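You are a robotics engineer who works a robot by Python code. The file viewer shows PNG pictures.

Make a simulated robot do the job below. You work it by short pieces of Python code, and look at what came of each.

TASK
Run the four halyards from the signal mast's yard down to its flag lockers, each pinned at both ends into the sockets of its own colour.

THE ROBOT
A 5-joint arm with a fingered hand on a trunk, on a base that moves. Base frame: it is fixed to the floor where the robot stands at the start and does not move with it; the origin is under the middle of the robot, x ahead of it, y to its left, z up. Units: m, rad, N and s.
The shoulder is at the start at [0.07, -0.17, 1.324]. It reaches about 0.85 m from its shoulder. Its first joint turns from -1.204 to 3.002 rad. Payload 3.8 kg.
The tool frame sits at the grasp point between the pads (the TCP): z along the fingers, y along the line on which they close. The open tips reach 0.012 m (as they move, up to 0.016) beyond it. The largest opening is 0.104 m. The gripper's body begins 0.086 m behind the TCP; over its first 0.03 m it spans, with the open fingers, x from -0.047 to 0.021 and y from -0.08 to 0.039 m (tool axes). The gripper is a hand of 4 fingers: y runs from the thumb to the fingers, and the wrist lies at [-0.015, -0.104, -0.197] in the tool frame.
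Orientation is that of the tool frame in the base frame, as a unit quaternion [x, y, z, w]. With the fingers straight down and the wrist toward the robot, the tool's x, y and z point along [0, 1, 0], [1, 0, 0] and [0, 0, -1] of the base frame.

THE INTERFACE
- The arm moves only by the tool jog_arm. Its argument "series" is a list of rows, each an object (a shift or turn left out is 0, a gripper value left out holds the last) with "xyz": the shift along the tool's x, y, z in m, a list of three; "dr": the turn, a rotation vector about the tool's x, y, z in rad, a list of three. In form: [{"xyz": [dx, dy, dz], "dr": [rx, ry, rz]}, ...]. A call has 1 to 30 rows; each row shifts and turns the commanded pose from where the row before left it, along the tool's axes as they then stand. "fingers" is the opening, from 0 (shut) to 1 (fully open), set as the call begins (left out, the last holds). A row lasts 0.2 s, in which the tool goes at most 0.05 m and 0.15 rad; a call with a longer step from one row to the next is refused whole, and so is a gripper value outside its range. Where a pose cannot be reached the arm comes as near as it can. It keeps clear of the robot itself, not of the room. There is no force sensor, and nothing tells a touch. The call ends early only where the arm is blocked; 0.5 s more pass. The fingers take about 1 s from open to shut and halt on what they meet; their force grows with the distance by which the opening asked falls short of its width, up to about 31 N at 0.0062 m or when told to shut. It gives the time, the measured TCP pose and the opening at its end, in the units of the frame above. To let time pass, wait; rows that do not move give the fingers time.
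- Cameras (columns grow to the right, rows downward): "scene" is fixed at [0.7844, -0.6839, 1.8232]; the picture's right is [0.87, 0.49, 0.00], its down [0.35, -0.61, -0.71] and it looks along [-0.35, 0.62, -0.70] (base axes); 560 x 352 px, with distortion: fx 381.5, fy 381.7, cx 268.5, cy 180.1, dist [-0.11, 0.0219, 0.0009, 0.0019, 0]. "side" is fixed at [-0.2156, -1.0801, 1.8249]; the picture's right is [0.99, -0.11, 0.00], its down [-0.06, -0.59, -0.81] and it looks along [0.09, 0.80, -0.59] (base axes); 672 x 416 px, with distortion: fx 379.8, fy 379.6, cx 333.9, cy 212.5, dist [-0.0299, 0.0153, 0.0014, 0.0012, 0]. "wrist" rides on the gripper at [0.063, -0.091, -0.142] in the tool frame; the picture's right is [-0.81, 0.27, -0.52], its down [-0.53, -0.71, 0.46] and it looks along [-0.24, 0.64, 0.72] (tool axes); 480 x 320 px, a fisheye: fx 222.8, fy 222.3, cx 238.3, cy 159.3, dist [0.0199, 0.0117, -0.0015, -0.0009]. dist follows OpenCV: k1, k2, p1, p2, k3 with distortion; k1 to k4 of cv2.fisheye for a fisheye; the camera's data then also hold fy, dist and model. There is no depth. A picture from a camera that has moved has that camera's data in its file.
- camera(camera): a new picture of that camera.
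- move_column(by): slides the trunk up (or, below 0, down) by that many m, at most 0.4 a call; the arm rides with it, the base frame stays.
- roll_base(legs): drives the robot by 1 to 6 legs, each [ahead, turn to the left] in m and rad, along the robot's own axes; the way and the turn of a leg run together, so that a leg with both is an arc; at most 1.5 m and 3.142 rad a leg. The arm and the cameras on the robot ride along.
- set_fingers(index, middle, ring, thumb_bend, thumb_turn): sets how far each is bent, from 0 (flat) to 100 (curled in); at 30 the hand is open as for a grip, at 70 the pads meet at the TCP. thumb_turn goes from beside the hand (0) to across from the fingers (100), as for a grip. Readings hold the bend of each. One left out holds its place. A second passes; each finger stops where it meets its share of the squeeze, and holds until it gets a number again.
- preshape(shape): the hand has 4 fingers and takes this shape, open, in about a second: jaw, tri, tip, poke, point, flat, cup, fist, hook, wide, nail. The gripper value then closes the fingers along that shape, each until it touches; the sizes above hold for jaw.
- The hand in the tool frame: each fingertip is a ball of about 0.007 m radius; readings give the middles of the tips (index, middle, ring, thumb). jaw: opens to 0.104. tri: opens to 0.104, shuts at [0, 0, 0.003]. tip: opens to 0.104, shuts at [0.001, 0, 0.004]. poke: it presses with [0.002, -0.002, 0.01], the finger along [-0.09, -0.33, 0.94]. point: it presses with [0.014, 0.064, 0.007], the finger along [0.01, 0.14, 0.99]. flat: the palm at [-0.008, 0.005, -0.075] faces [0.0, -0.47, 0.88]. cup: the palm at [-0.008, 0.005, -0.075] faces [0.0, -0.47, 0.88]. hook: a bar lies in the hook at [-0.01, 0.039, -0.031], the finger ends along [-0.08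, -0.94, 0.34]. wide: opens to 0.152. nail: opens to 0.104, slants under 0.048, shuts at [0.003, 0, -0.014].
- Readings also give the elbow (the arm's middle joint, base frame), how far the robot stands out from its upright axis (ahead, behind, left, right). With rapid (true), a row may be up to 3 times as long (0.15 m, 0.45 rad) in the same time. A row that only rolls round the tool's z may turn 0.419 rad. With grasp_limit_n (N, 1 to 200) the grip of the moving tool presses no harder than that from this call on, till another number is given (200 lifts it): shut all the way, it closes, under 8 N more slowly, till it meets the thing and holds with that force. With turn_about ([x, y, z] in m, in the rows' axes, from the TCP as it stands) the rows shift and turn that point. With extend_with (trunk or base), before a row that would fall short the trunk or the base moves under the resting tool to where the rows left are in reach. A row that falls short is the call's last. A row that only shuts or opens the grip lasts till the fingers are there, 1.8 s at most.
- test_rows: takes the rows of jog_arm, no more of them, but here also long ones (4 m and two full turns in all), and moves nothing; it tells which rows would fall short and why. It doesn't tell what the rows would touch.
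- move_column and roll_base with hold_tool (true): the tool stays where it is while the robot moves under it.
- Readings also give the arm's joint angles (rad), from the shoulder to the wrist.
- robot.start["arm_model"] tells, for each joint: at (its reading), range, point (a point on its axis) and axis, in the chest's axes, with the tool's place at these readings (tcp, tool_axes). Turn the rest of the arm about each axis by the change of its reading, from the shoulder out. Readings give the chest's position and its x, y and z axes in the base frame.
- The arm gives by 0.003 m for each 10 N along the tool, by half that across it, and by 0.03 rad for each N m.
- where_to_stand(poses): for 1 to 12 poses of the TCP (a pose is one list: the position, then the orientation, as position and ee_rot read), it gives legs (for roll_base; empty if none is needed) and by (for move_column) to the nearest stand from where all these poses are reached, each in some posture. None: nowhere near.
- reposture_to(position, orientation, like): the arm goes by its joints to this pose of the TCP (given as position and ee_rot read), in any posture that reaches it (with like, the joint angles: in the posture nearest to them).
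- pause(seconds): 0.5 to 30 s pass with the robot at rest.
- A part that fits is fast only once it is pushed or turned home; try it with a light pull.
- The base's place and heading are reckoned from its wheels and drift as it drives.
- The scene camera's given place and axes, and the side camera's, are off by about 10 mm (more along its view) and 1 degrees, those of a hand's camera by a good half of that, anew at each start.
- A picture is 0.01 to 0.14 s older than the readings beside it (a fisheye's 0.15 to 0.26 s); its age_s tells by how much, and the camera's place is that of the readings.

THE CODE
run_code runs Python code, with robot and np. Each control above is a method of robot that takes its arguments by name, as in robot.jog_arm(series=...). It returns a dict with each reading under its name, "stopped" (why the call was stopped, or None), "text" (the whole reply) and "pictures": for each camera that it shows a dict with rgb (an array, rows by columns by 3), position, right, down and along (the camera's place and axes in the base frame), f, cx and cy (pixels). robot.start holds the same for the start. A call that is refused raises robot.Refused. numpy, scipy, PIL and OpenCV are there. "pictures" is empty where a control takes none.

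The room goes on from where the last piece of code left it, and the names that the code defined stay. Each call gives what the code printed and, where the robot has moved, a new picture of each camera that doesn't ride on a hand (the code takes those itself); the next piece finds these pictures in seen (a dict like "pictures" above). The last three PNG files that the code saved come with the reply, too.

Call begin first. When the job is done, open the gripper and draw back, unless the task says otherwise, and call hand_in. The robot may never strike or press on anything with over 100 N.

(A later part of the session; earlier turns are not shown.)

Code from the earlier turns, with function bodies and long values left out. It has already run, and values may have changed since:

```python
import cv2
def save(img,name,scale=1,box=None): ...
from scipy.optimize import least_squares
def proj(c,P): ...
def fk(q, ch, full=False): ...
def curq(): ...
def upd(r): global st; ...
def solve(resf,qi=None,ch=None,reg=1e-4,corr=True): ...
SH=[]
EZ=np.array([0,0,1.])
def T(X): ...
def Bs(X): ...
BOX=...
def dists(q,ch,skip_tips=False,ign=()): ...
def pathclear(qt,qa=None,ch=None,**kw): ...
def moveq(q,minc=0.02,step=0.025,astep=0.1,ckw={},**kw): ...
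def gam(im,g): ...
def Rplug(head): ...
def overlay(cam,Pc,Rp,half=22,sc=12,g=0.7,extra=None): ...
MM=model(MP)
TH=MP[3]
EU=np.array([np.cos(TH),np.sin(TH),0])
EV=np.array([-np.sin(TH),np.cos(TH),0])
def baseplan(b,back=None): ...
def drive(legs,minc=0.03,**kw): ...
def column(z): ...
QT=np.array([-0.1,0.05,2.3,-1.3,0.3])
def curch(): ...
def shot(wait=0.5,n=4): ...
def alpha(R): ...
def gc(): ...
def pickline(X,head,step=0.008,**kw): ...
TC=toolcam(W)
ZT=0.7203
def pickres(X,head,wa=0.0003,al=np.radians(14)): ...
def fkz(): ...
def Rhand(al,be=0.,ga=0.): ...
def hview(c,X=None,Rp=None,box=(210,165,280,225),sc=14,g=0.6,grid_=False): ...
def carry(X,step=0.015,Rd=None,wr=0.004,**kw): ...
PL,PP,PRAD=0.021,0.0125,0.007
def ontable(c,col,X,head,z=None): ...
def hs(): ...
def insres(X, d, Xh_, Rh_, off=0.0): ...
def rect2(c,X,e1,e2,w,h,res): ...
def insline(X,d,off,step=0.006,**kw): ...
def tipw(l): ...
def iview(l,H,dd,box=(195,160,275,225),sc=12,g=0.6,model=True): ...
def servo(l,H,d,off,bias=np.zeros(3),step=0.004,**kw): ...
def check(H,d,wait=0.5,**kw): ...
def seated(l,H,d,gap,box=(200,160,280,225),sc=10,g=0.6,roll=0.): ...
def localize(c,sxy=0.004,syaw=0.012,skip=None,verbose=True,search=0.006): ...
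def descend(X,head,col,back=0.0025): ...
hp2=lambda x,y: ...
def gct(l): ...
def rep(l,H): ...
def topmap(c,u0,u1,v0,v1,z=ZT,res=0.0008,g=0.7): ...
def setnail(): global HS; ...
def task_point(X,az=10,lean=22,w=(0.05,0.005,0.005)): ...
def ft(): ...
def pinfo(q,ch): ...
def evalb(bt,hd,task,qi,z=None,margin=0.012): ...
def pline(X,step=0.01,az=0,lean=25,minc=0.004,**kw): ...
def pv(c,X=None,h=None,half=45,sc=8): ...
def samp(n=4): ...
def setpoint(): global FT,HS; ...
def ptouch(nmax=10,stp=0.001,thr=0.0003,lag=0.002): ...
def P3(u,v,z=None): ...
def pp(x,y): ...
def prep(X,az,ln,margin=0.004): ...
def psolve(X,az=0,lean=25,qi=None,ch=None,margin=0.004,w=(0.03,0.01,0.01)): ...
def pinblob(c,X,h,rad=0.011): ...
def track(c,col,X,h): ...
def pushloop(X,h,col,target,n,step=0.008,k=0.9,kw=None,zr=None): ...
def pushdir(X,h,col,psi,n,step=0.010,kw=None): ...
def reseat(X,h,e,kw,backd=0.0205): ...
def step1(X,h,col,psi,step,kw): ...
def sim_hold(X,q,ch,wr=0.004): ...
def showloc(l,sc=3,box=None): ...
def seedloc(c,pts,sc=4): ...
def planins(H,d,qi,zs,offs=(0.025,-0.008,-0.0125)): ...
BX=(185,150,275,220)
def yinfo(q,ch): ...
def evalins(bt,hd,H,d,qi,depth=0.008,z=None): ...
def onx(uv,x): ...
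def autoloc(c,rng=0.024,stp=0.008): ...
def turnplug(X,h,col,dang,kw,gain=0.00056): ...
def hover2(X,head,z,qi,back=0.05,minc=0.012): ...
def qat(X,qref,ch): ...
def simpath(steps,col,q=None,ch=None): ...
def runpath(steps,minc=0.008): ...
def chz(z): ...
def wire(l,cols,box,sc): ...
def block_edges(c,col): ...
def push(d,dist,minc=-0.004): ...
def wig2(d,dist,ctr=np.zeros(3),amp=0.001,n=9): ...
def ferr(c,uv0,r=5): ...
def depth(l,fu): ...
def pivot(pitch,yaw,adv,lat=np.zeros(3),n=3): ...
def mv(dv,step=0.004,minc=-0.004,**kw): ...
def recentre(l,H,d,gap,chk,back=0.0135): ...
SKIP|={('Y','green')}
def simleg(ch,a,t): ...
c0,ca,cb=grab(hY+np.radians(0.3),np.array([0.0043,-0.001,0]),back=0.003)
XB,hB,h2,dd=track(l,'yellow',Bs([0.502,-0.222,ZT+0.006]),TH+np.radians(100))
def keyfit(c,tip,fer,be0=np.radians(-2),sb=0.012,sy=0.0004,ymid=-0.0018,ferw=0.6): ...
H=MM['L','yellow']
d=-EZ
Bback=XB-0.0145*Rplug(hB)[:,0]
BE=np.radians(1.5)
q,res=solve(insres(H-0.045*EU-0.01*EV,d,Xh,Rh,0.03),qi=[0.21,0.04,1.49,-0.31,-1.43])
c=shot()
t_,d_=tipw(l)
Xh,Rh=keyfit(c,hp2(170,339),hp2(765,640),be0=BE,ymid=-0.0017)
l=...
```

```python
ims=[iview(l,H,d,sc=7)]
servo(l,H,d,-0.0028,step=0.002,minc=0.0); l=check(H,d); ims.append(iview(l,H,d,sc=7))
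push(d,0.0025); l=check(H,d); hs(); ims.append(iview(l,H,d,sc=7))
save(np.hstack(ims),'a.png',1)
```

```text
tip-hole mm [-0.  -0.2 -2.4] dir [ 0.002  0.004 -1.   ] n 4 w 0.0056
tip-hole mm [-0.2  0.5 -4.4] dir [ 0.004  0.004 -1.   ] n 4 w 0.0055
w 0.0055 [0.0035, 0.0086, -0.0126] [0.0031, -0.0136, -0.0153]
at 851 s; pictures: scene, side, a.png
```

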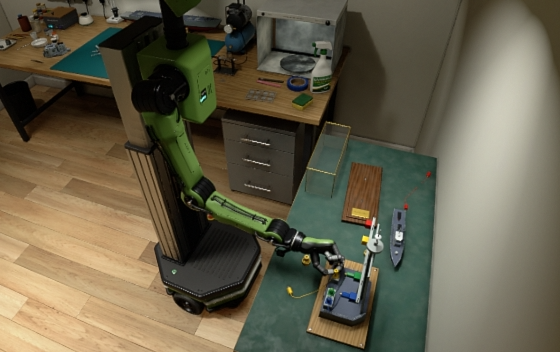

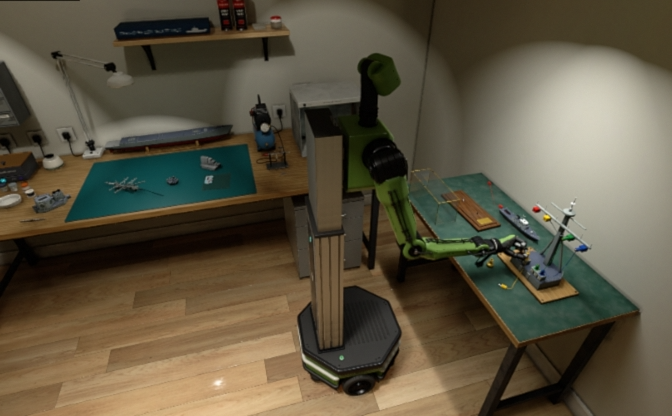

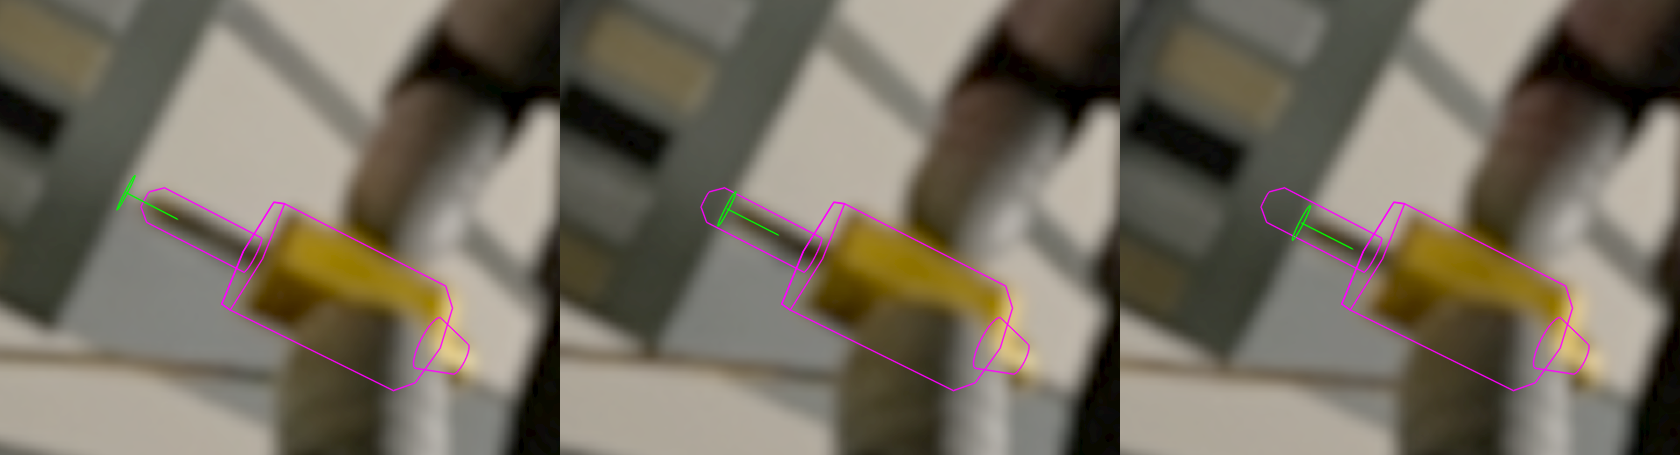

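```python
ims=[]
for dist in (0.0025,0.0025):
    push(d,dist); l=check(H,d); hs(); ims.append(iview(l,H,d,sc=9))
save(np.hstack(ims),'a.png',1)
```

```text
tip-hole mm [ 0.1  0.5 -6.6] dir [ 0.004  0.006 -1.   ] n 4 w 0.0055
w 0.0055 [0.0037, 0.009, -0.0142] [0.0018, -0.0126, -0.0153]
tip-hole mm [ 0.3 -0.3 -8.8] dir [ 0.004  0.008 -1.   ] n 4 w 0.0055
w 0.0055 [0.0045, 0.009, -0.0129] [0.0025, -0.0124, -0.0152]
at 854 s; pictures: scene, side, a.png
```

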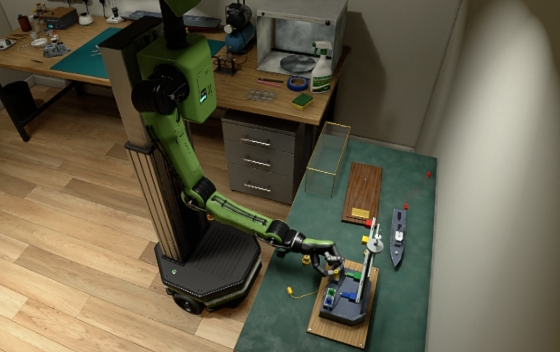

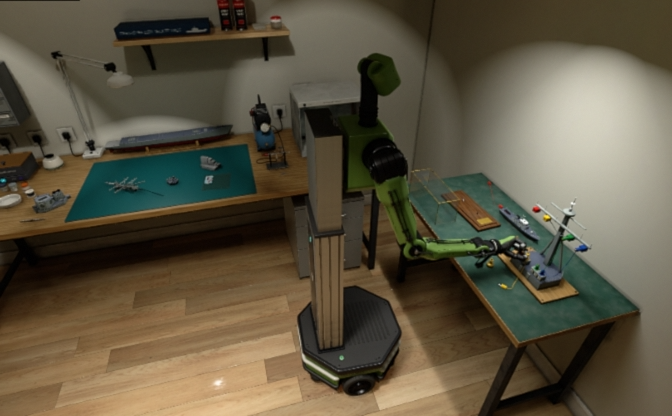

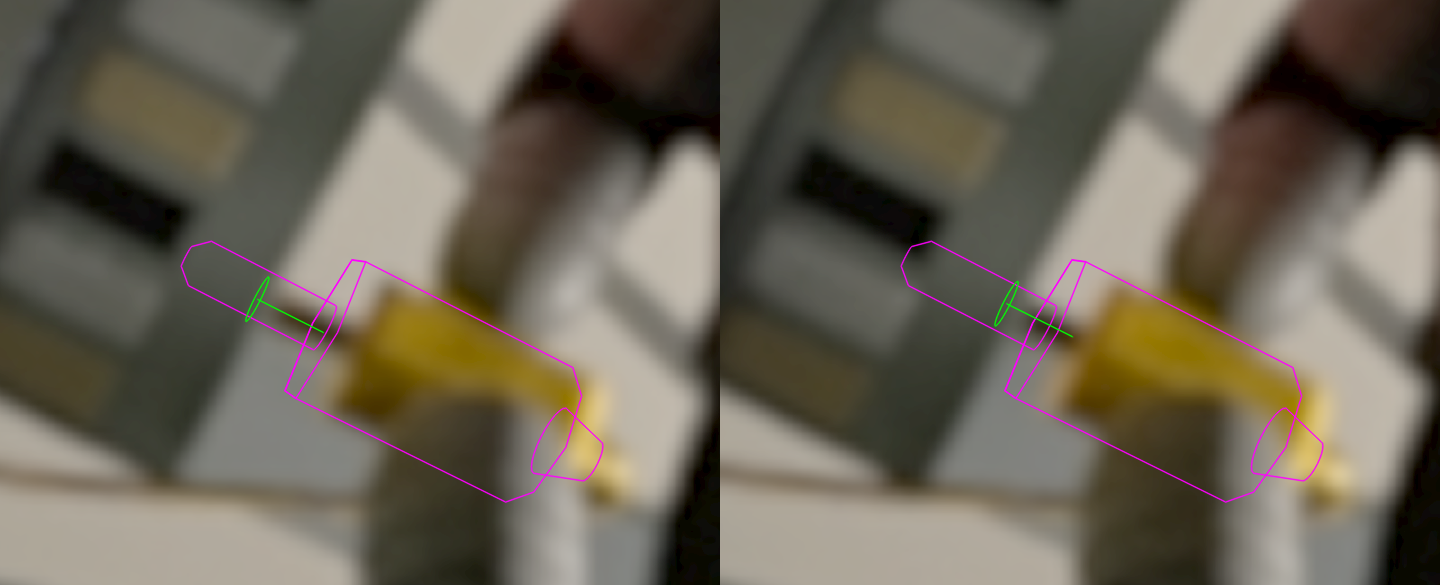

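```python
SKIP|={('L','yellow')}
push(d,0.001)
upd(robot.jog_arm(series=[{}],fingers=0.22)); l=check(H,d)
g=gct(l)-H; mv((0.046-g[2])*EZ,0.005); l=check(H,d); rep(l,H); ims=[seated(l,H,d,0.005,box=(170,145,260,215),sc=7)]
upd(robot.jog_arm(series=[{}],fingers=0.0,grasp_limit_n=8)); hs()
l=recentre(l,H,d,0.005,check,back=0.036); rep(l,H); ims.append(seated(l,H,d,0.0,box=BX,sc=7))
save(np.hstack(ims),'a.png',1)
```

```text
tip-hole mm [  0.   -0.5 -11. ] dir [ 0.003  0.002 -1.   ] n 3 w 0.0225
tip-hole mm [ 0.1 -0.5 20.2] dir [ 0.006  0.005 -1.   ] n 4 w 0.0225
GC-hole mm [-4.3  4.4 45.9] tool [-44.4  -0.4 -13.3]
w 0.0 [0.0041, 0.0045, -0.014] [0.0019, -0.0073, -0.014]
recentre [ 3.9 -0.2  6.9]
tip-hole mm [ 4.2 -4.4 15.4] dir [ 0.005  0.002 -1.   ] n 4 w 0.0
recentre [-0.  -0.2  0.5]
left [-0.  -0.2  0.5]
GC-hole mm [-0.2  0.5 41.1] tool [-40.5  -0.5  -7. ]
at 862 s; pictures: scene, side, a.png
```

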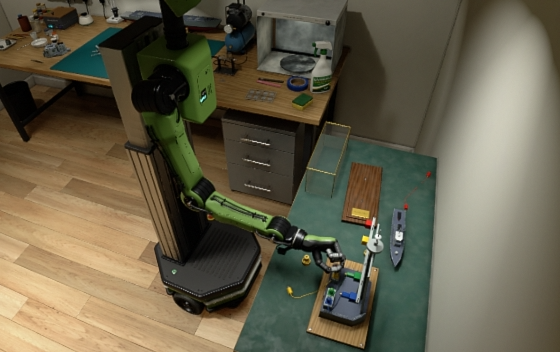

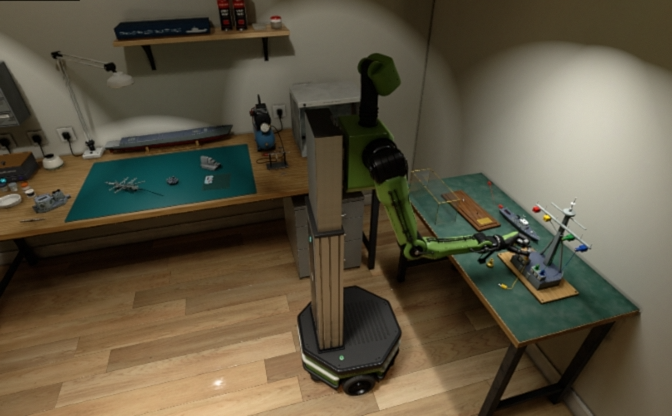

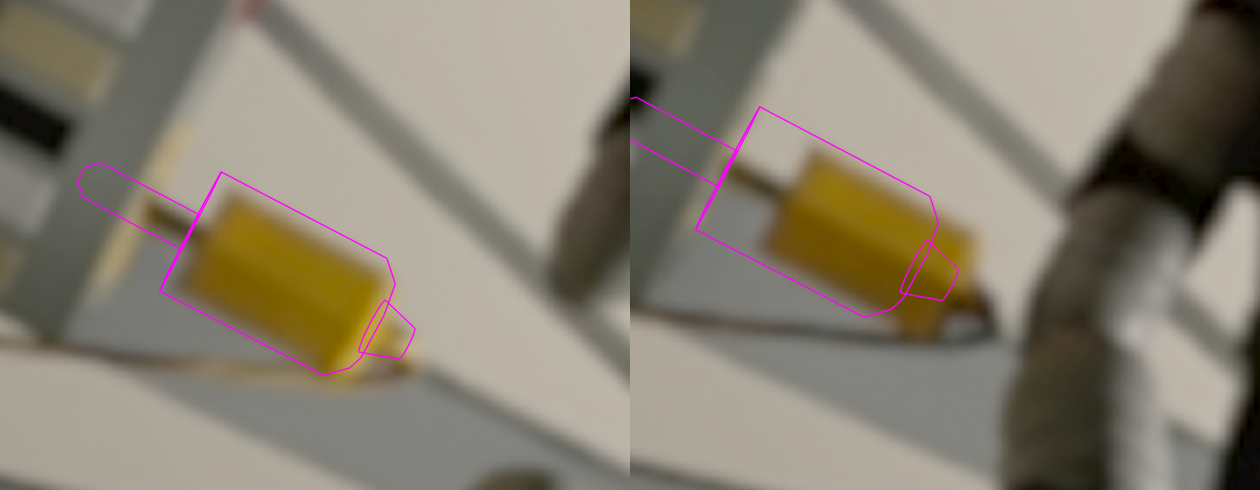

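```python
def endpush(H,d,chk,box,first=0.009,stop=0.0282,nmax=6):
    ims=[]; last=None
    for i in range(nmax):
        push(d,first if i==0 else 0.003); l=chk(H,d); g=-(gct(l)-H)@d; rep(l,H); ims.append(seated(l,H,d,0.0,box=box,sc=4))
        if g<stop: break
    return l,ims
l,ims=endpush(H,d,check,BX)
save(np.hstack(ims),'a.png',1); save(seated(l,H,d,0.0,box=BX,sc=10),'b.png',1)
```

```text
tip-hole mm [ 4.6 -4.   8.7] dir [-0.002 -0.004 -1.   ] n 4 w 0.0
GC-hole mm [ 0.4  1.1 34.4] tool [-33.9   0.4  -5.9]
tip-hole mm [ 5.2 -4.4  6.9] dir [ 0.004 -0.004 -1.   ] n 4 w 0.0
GC-hole mm [ 0.8  0.7 32.5] tool [-32.2   0.5  -5.1]
tip-hole mm [ 4.6 -4.4  3.7] dir [ 0.003 -0.004 -1.   ] n 4 w 0.0
GC-hole mm [ 0.2  0.7 29.3] tool [-28.9   0.1  -4.9]
tip-hole mm [ 4.7 -4.4  2. ] dir [ 0.004 -0.003 -1.   ] n 4 w 0.0
GC-hole mm [ 0.3  0.6 27.6] tool [-27.3   0.2  -4.5]
at 868 s; pictures: scene, side, a.png, b.png
```

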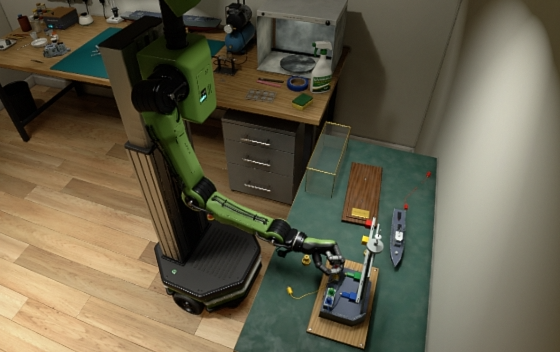

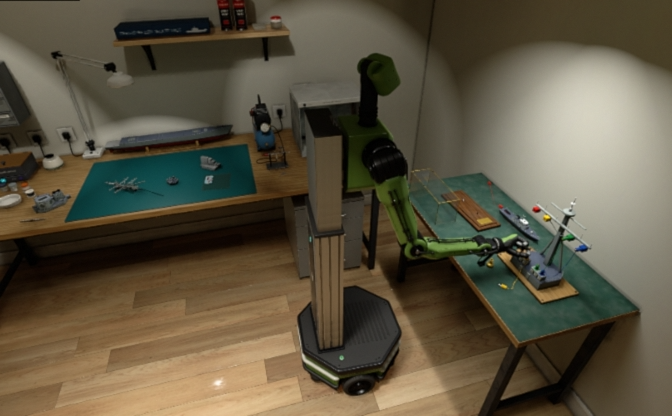

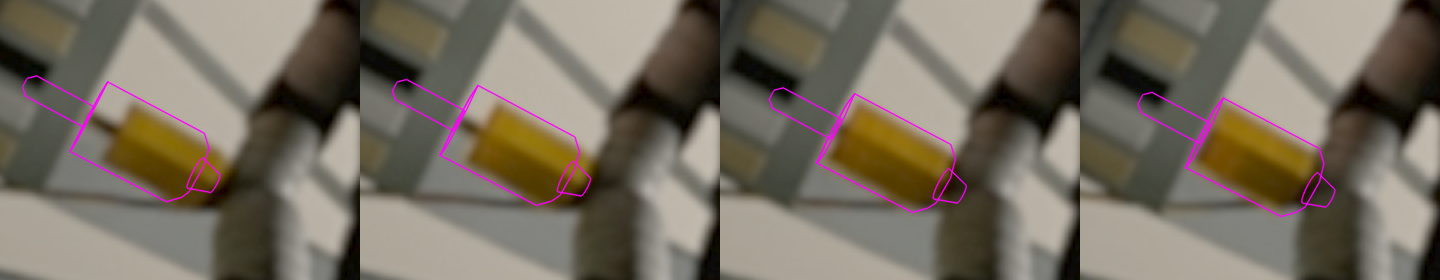

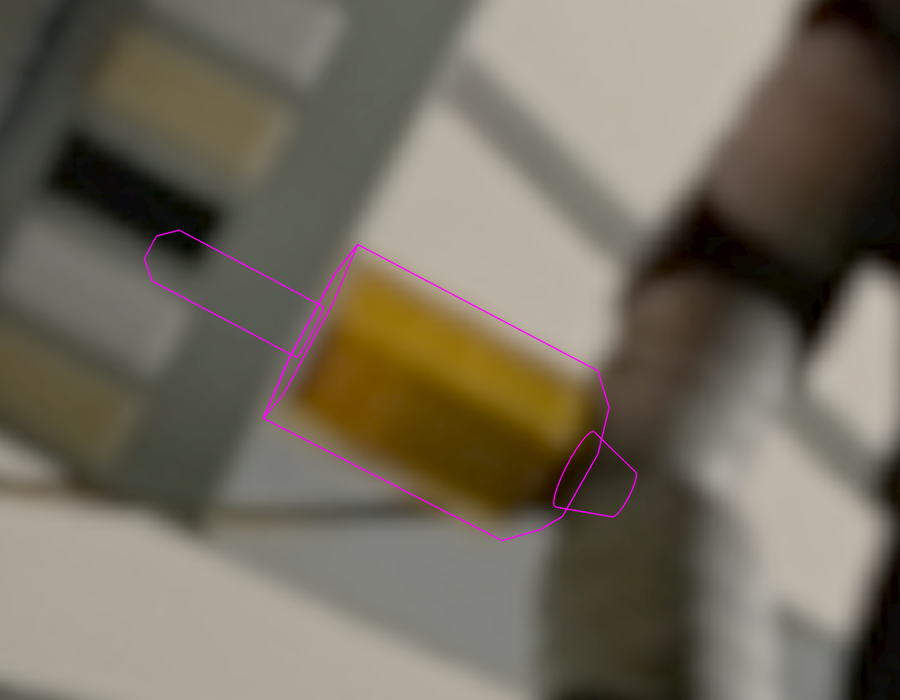

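```python
push(d,0.002); l=check(H,d); rep(l,H)
mv(0.016*EZ,0.004); upd(robot.jog_arm(series=[{}],fingers=0.1))
c=shot(0.5,8); l=localize(c,0.002,0.005); print('cam',T(l['position']))
def lockview(l,cols):
    ims=[]
    for col in cols:
        Hh=MM['L',col]; v=Hh-l['position']; v[2]=0; v/=np.linalg.norm(v); e1=np.cross(v,EZ)
        im,uv=rect2(l,Hh+0.012*EZ,e1,-EZ,0.026,0.044,0.00007); im=gam(im,0.6)
        for z in range(0,31,5):
            y=int((0.034-z/1000)/0.00007); cv2.line(im,(0,y),(25,y),(255,0,255),1); cv2.putText(im,str(z),(28,y+4),0,0.5,(255,0,255),1)
        ims.append(im)
    return np.hstack(ims)
save(lockview(l,('yellow','green','blue')),'a.png',1)
```

```text
tip-hole mm [ 5.3 -4.1  1.5] dir [ 0.006 -0.004 -1.   ] n 4 w 0.0
GC-hole mm [ 0.9  1.  27.2] tool [-26.8   1.   -4.2]
  line off [0.0003 0.0011 0.0079]
loc [-0.0044 -0.0007 -0.0001  0.0006 -0.001   0.    ] sd [0.0006 0.0007 0.0005] F0:0.1 F1:0.1 F2:0.1 F3:0.2
cam [ 0.4851 -0.1302  0.7925]
at 872 s; pictures: scene, side, a.png
```

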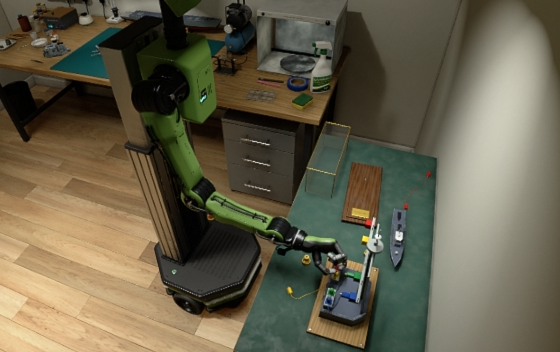

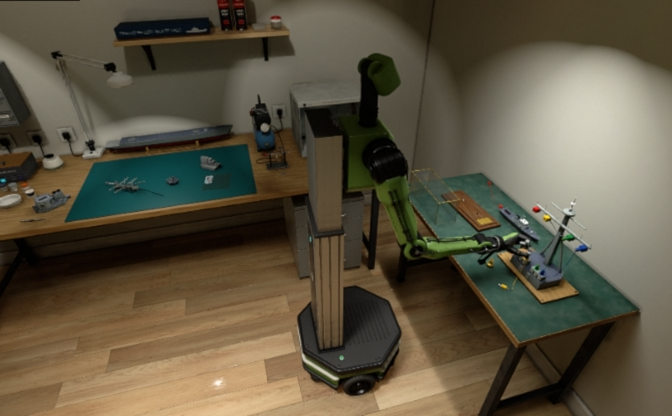

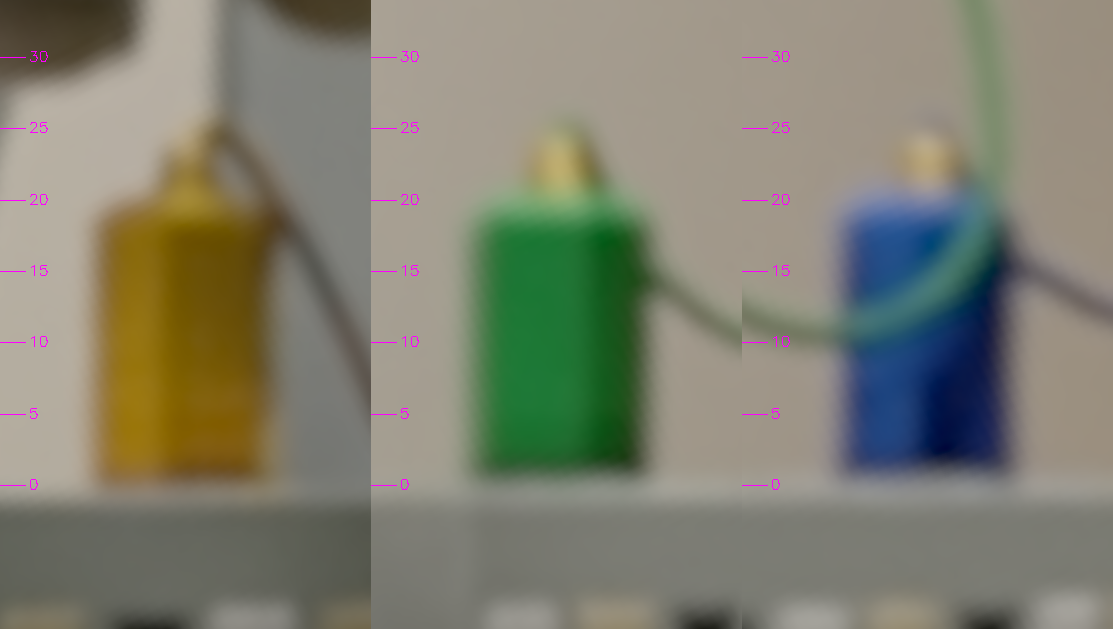

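```python
BOX['p_lyellow']=(np.array([0.63,-0.166,0.79]),np.array([0.645,-0.151,0.82]))
mv(0.014*EZ,0.007); mv(-0.04*EU+0.03*EZ,0.015)
column(1.33); print(pathclear(QT)); moveq(QT,minc=0.03,step=0.04,astep=0.14); column(1.44)
for bt,hd in (((0.22,0.22),40),((0.2,0.27),38),((0.2,0.27),45),((0.17,0.30),42),((0.24,0.2),45)):
    setpoint(); print(bt,hd)
    for u,v,ln in ((0.92,0.478,8),(0.86,0.47,15)):
        q,ch,e=evalb(bt,hd,task_point(Bs([u,v,ZT+0.009]),10,ln,w=(0.03,0.005,0.005)),[0.5,0.1,1.3,-1.2,0.1],z=1.27); print(round(e,4),end=''); pinfo(q,ch)
    setnail(); out=[]
    for az in (85,95,105,115):
        q,ch,e=evalb(bt,hd,pickres(Bs([0.85,0.47,ZT+0.006]),TH+np.radians(az)),[0.5,0.0,1.3,-0.8,0.3],z=1.27); sd,ks=dists(q,ch); out.append(f"{az}:{alpha(fk(q,ch)[1]):.0f}(q2 {q[2]:.2f} gl {sd[:,ks.index('glass')].min():.3f})"+('' if e<0.001 else '!'))
    print('    ',' '.join(out))
```

```text
(np.float64(0.0633), 2, 'ybyellow')
(0.22, 0.22) 40
0.0   q [ 0.57  0.13  0.88 -0.95  0.44] z 1.27 az 14.8 lean 7.8 xtilt 6.3 clr 0.0028 2 wall wall [0.008  0.0048 0.0028]
0.0   q [ 0.46  0.09  1.14 -1.21  0.47] z 1.27 az 14.1 lean 14.9 xtilt 5.5 clr 0.0279 2 table wall [0.068  0.0632 0.0594]
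     85:36(q2 0.94 gl 0.036) 95:22(q2 0.93 gl 0.051) 105:13(q2 0.89 gl 0.062) 115:5(q2 0.86 gl 0.069)
(0.2, 0.27) 38
0.0   q [ 0.57  0.16  0.89 -0.97  0.41] z 1.27 az 12.7 lean 8.0 xtilt 3.6 clr 0.0032 2 wall wall [0.008  0.005  0.0032]
0.0   q [ 0.45  0.13  1.15 -1.24  0.44] z 1.27 az 11.8 lean 15.0 xtilt 2.5 clr 0.0281 2 table wall [0.068  0.0634 0.0597]
     85:28(q2 0.97 gl 0.040) 95:17(q2 0.94 gl 0.052) 105:8(q2 0.91 gl 0.060) 115:1(q2 0.89 gl 0.065)
(0.2, 0.27) 45
0.0   q [ 0.48  0.27  1.   -1.06  0.53] z 1.27 az 10.4 lean 8.0 xtilt 0.5 clr 0.0036 2 wall wall [0.008  0.0052 0.0036]
0.0   q [ 0.39  0.24  1.23 -1.31  0.56] z 1.27 az 9.0 lean 15.0 xtilt -1.5 clr 0.0282 2 table wall [0.068  0.0636 0.0602]
     85:26(q2 1.08 gl 0.038) 95:14(q2 1.05 gl 0.049) 105:5(q2 1.03 gl 0.055) 115:-2(q2 1.01 gl 0.057)
(0.17, 0.3) 42
0.0   q [ 0.58  0.27  0.84 -0.98  0.46] z 1.27 az 9.6 lean 8.0 xtilt -0.6 clr 0.0037 2 wall wall [0.008  0.0052 0.0037]
0.0   q [ 0.46  0.25  1.11 -1.27  0.49] z 1.27 az 8.1 lean 14.9 xtilt -2.7 clr 0.0282 2 table wall [0.068  0.0636 0.0603]
     85:20(q2 0.95 gl 0.049) 95:10(q2 0.91 gl 0.060) 105:2(q2 0.88 gl 0.065) 115:-5(q2 0.87 gl 0.067)
(0.24, 0.2) 45
0.0   q [ 0.49  0.17  1.02 -1.02  0.53] z 1.27 az 14.8 lean 7.9 xtilt 6.1 clr 0.0028 2 wall wall [0.008  0.0048 0.0028]
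0.0   q [ 0.39  0.13  1.24 -1.26  0.56] z 1.27 az 13.8 lean 14.9 xtilt 5.1 clr 0.0279 2 table wall [0.068  0.0632 0.0594]
     85:40(q2 1.04 gl 0.027) 95:24(q2 1.05 gl 0.043) 105:14(q2 1.02 gl 0.055) 115:6(q2 0.99 gl 0.061)
at 881 s; pictures: scene, side
```

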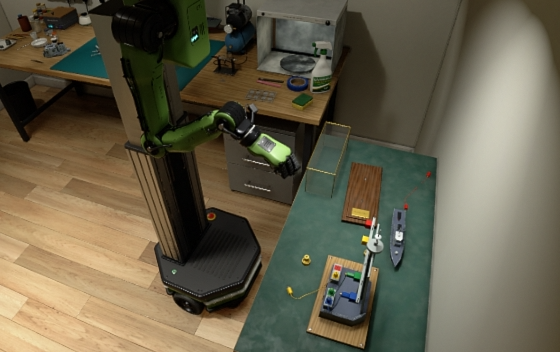

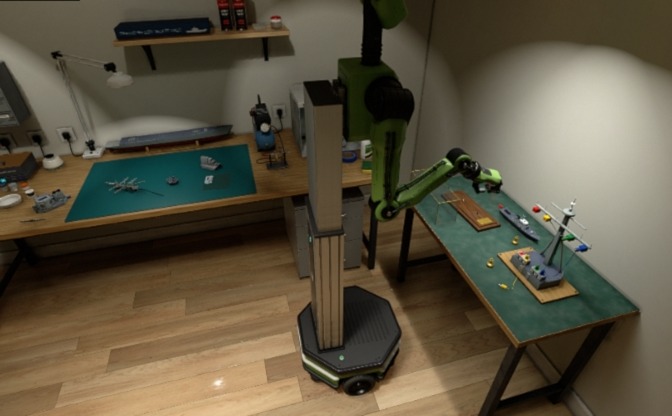

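```python
b=np.r_[Bs([0.19,0.25,0])[:2],TH+np.radians(40)]; legs=baseplan(b); drive(legs); print(T(np.r_[curch()[:2],0]),np.degrees(curch()[3]-TH))
upd(robot.preshape(shape='point')); setpoint()
ch=chz(1.27); q,e=psolve(Bs([0.875,0.44,ZT+0.09]),az=10,lean=12,qi=[0.45,0.13,1.3,-1.3,0.44],ch=ch); pinfo(q,ch); print(e,pathclear(q))
moveq(q,minc=0.03,step=0.04,astep=0.14); column(1.27); c=shot()
XR,hR,h2,dd=track(c,'red',Bs([0.902,0.48,ZT+0.006]),TH+np.radians(72)); print(T(XR),np.degrees([hR-TH,h2-TH]).round(1),round(dd,4))
save(overlay(c,XR,Rplug(hR),35,10,g=0.6),'a.png',1); save(topmap(c,0.70,0.96,0.18,0.64,res=0.0004),'b.png',1)
```

```text
legs [[0.0, 0.613], [0.236, 0.0], [0.0, 0.149]] (np.float64(0.1987), 17, 'glass') [0.1461 0.278  1.4402 0.8642]
t 885.1 p [0.5707 0.5343 1.08  ] q [-0.101  0.051  2.299 -1.297  0.3  ] ch [0.1478 0.2795 1.4402 0.8744] w 0.0105 stop None
[0.192  0.2512 0.    ] 40.58759137517125
   q [ 0.46  0.22  1.4  -1.47  0.47] z 1.27 az 9.8 lean 11.9 xtilt -0.4 clr 0.0467 2 wall wall [0.0531 0.0493 0.0467]
2.7827922965961704e-08 (np.float64(0.0467), 2, 'wall')
[0.9047 0.4773 0.7263] [73.4 74.7] 0.0112
at 892 s; pictures: scene, side, a.png, b.png
```

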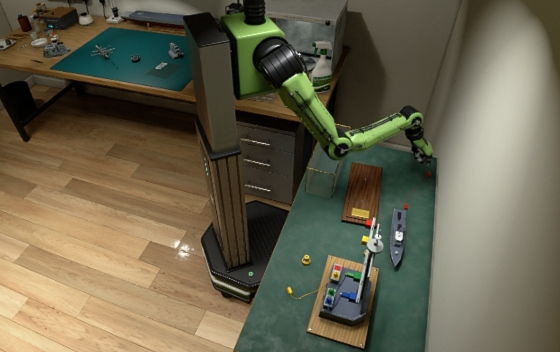

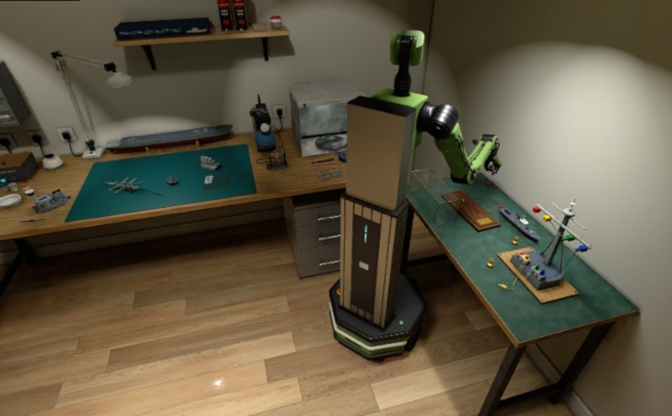

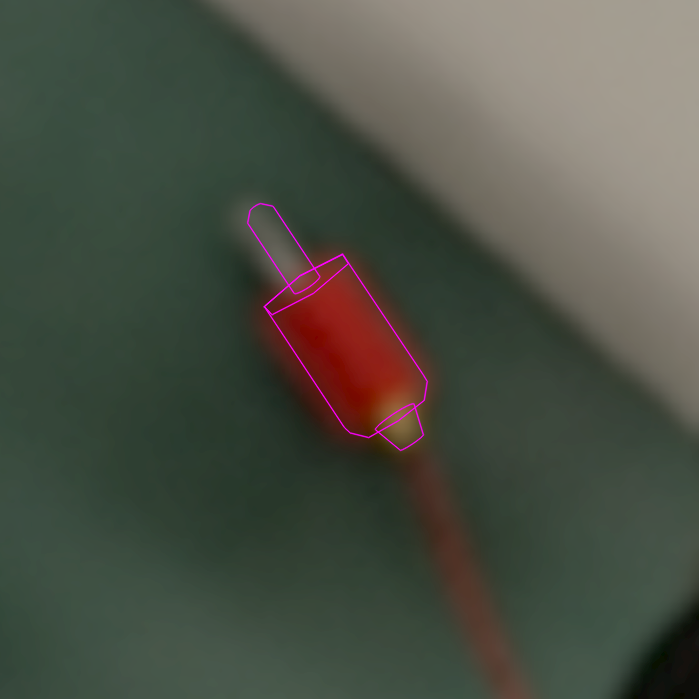

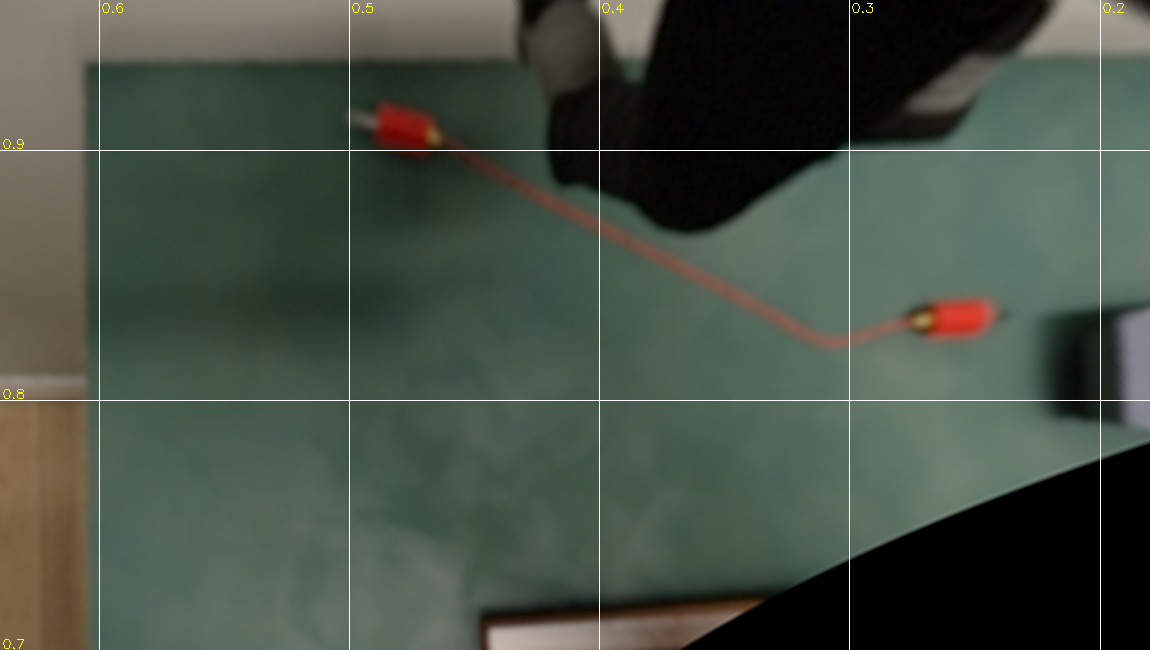

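```python
K4=dict(az=10,lean=8)
pline(P3(0.9215,0.478,ZT+0.03),0.015,**K4); pline(P3(0.9215,0.478),0.006,**K4); print(T(ft()))
pline(P3(0.90,0.4795),0.005,az=10,lean=10); pline(P3(0.872,0.4795),0.005,az=10,lean=13)
pline(P3(0.877,0.4795),0.005,az=10,lean=13); pline(P3(0.877,0.47,ZT+0.03),0.01,az=10,lean=13); pline(P3(0.86,0.44,ZT+0.05),0.02,az=10,lean=13)
c=shot(); XR,hR,h2,dd=track(c,'red',Bs([0.858,0.478,ZT+0.006]),TH+np.radians(95)); print(T(XR),np.degrees([hR-TH,h2-TH]).round(1),round(dd,4))
save(overlay(c,XR,Rplug(hR),35,10,g=0.6),'a.png',1); save(topmap(c,0.70,0.96,0.18,0.64,res=0.0004),'b.png',1)
```

```text
[0.9211 0.4775 0.7294]
[0.861  0.4846 0.7263] [53.2 62.9] 0.0089
at 902 s; pictures: scene, side, a.png, b.png
```

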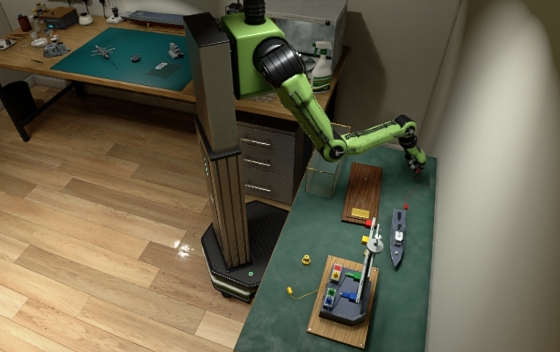

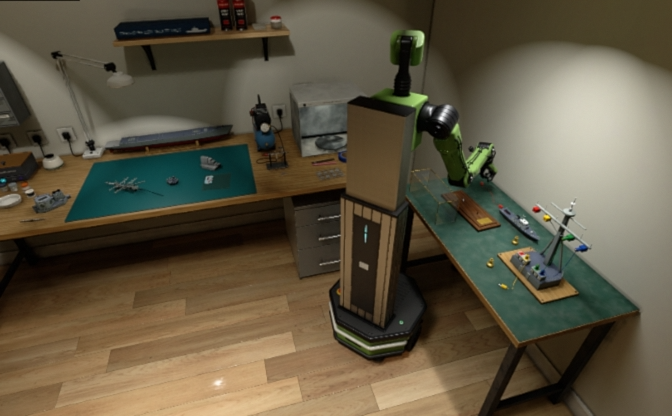

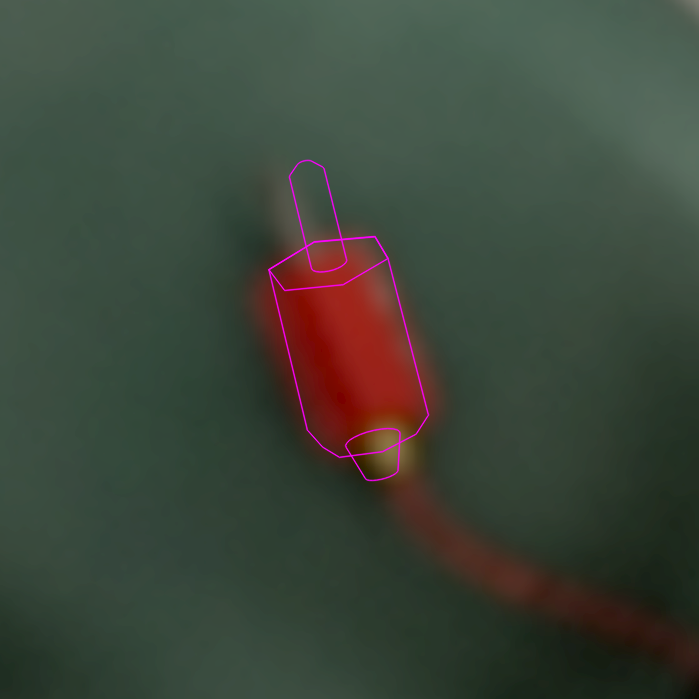

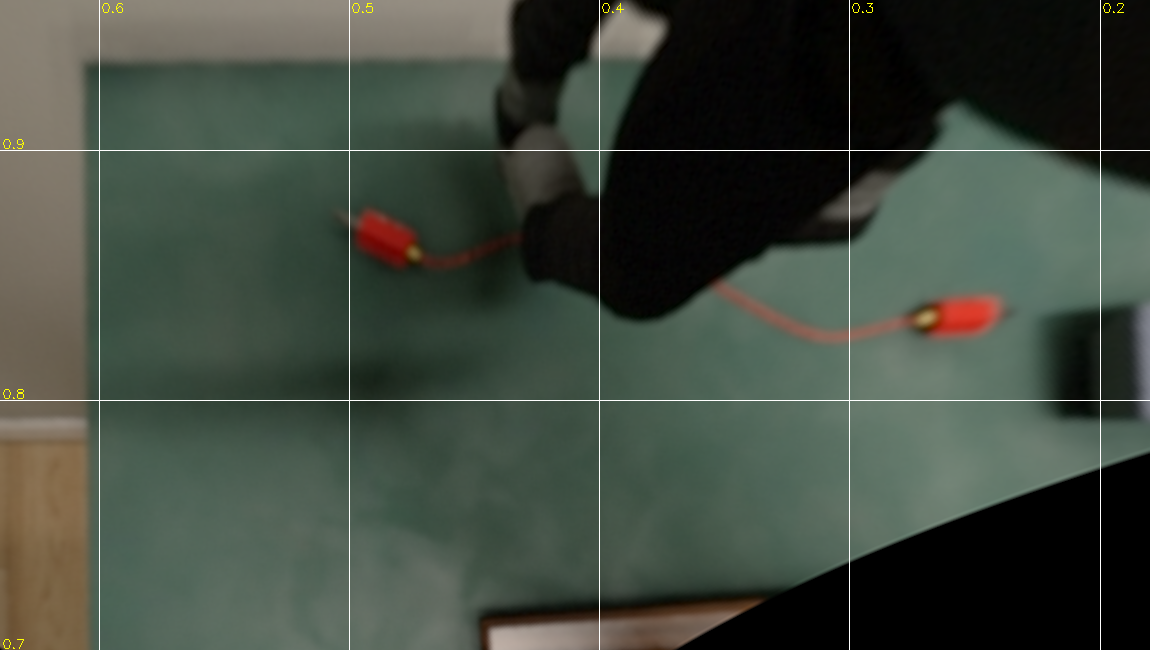

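```python
hR=TH+np.radians(63)
XR,hR,c=turnplug(XR,hR,'red',37,dict(az=10,lean=13),gain=0.00048)
XR,hR=ontable(c,'red',XR,TH+np.radians(98)); print(T(XR),np.degrees(hR-TH))
save(overlay(c,XR,Rplug(hR),35,10,g=0.6),'a.png',1)
for az in (np.degrees(hR-TH),):
    for z in (1.24,1.27,1.30):
        setnail(); q,res=solve(pickres(XR,TH+np.radians(az)),qi=[0.4,0.2,0.94,-0.7,0.6],ch=chz(z)); sd,ks=dists(q,chz(z)); print(z,q.round(2),alpha(fk(q,chz(z))[1]).round(1),sd[:,ks.index('glass')].min().round(3)); setpoint()
```

```text
[0.8541 0.4818 0.7263] [93.6 94.1] 0.0128
[0.8541 0.4818 0.7263] 94.06450318927499
1.24 [ 0.47  0.16  0.98 -0.76  0.73] 18.4 0.034
1.27 [ 0.51  0.15  0.81 -0.61  0.72] 19.0 0.064
1.3 [ 0.59  0.14  0.55 -0.43  0.72] 19.6 0.096
at 910 s; pictures: scene, side, a.png
```

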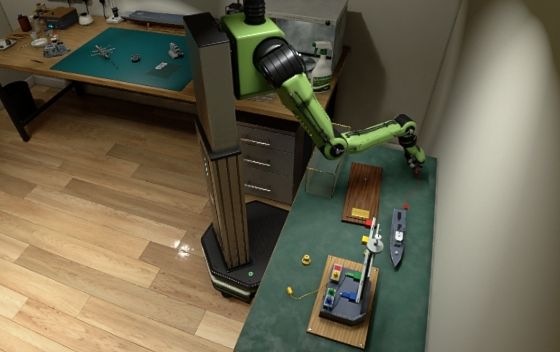

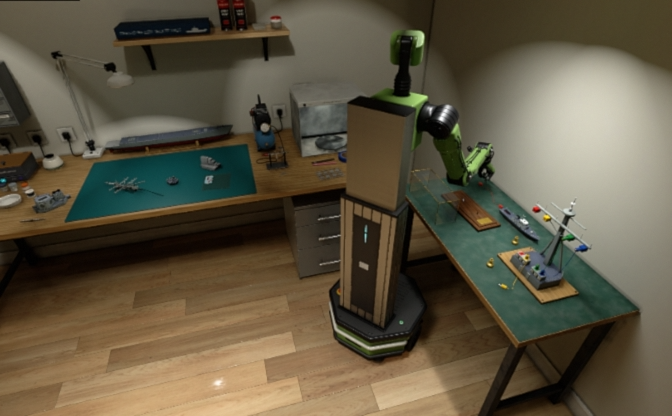

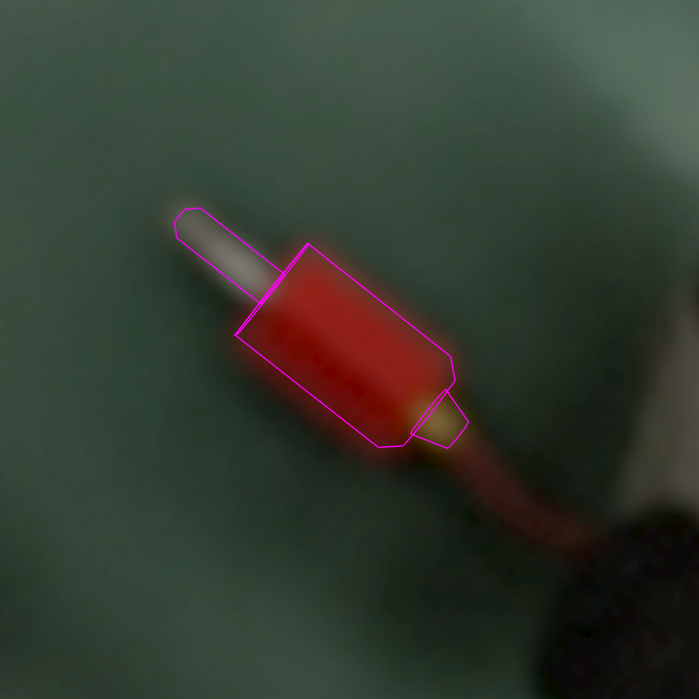

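```python
pline(P3(0.83,0.43,ZT+0.13),0.025,az=10,lean=13)
setnail(); upd(robot.preshape(shape='nail')); upd(robot.jog_arm(series=[{}],fingers=0.26,grasp_limit_n=9))
drive([[0,0.14]])
hover2(XR,hR,1.265,[0.42,0.3,0.95,-0.7,0.8])
c=shot(); XR,hR=ontable(c,'red',XR,hR); print(T(XR),np.degrees(hR-TH).round(1)); ims=[overlay(c,XR,Rplug(hR),35,10,g=0.55)]
save(np.hstack(ims),'a.png',1); sd,ks=dists(curq(),curch()); print('glass',sd[:,ks.index('glass')].min())
```

```text
legs [[0.0, 0.14]] (np.float64(0.0606), 17, 'glass') [0.1488 0.279  1.272  1.0144]
t 915.8 p [0.6553 0.6041 0.8646] q [ 0.384  0.215  1.665 -1.688  0.487] ch [0.149  0.2786 1.272  1.0173] w 0.027 stop None
grasp q [ 0.3873  0.2887  0.9943 -0.7529  0.8454] alpha 15.0 0.0 (np.float64(-0.0006), 2, 'table')
t 917.8 p [0.7349 0.6198 0.7516] q [ 0.297  0.284  1.276 -0.937  0.881] ch [0.1489 0.2791 1.2673 1.0164] w 0.027 stop None
[0.8543 0.4824 0.7263] 92.2
glass 0.04957918572721093
at 918 s; pictures: scene, side, a.png
```

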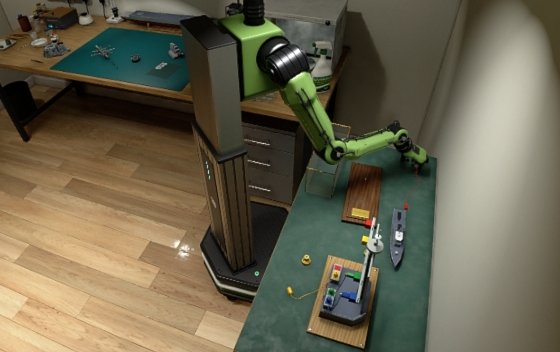

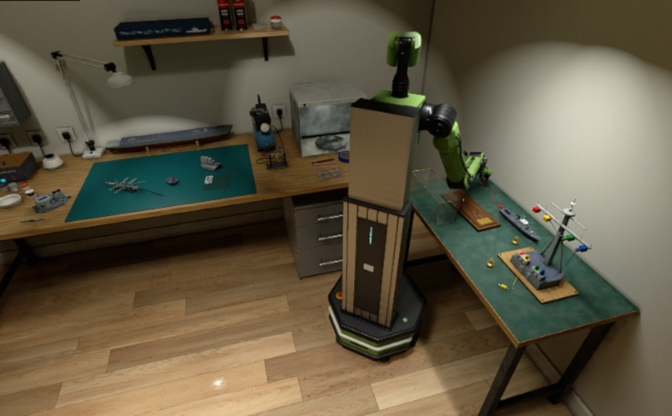

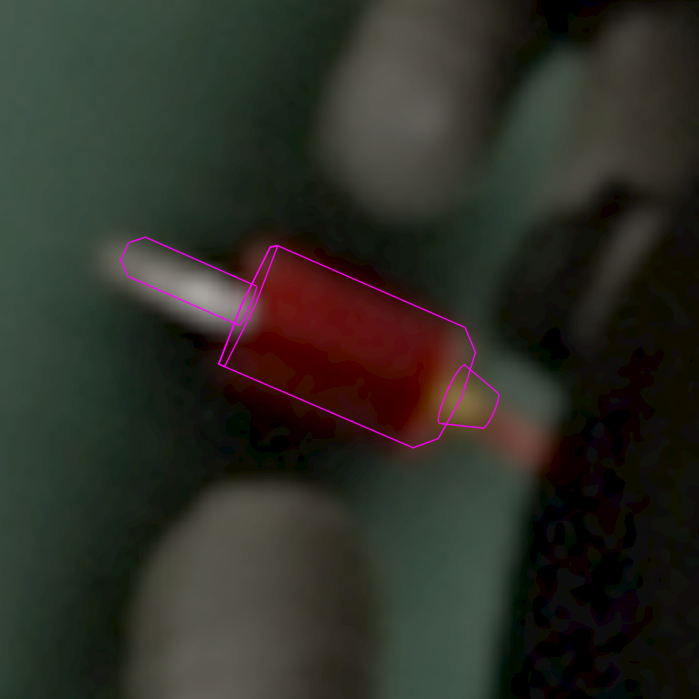

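```python
import inspect
print(XR, T(XR) if False else None)
head=TH+np.radians(93.3)
X2,h2,rel,im=descend(XR,head,'red')
save(im,'a.png') if False else None
import PIL.Image as I
I.fromarray(im).save('a.png'); print(X2,np.degrees(h2-TH))
```

```text
[0.7628 0.6169 0.7263] None
rel [ 0.0037  0.0034 -0.006 ] dhead 1.9 alpha 15.4
[0.7613 0.6174 0.7263] 95.15073900091781
at 921 s; pictures: scene, side, a.png
```

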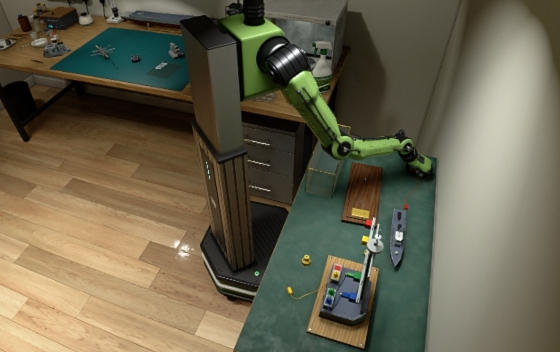

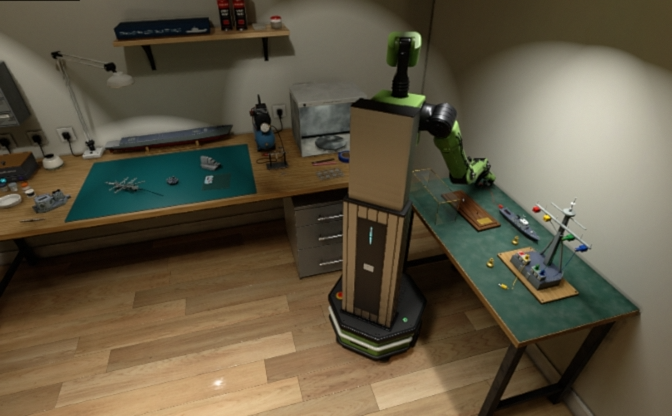

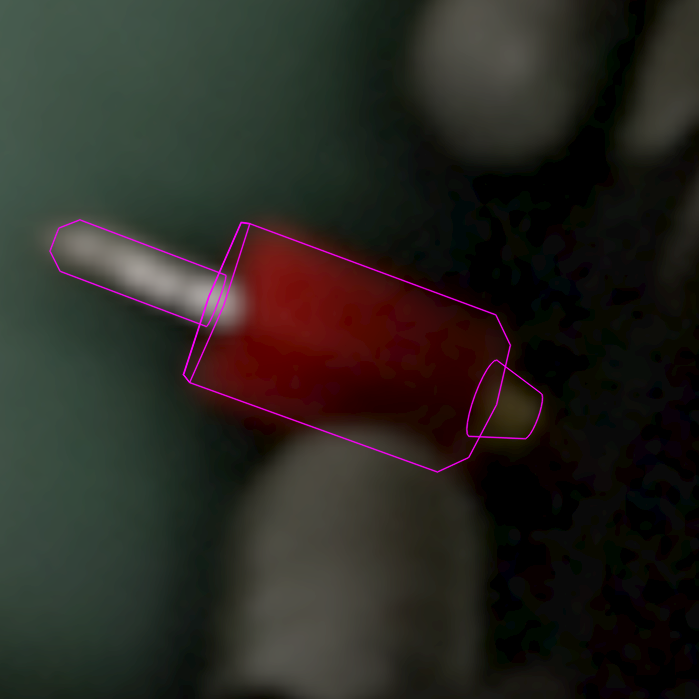

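```python
head=TH+np.radians(94.5)
rel2=Rplug(head).T@(X2-gc()); print(rel2)
pv=np.array([np.cos(head),np.sin(head),0])
pickline(np.r_[X2[:2],ZT+0.0135]-0.003*pv,head,0.004)
c=shot(); X3,h3=ontable(c,'red',X2,head); rel=Rplug(head).T@(X3-gc()); print(rel,np.degrees(h3-TH))
I.fromarray(overlay(c,X3,Rplug(h3),35,10,g=0.6)).save('a.png')
```

```text
[ 0.0037  0.0034 -0.006 ]
[ 0.0013 -0.0021 -0.0084] 95.84763573550396
at 923 s; pictures: scene, side, a.png
```

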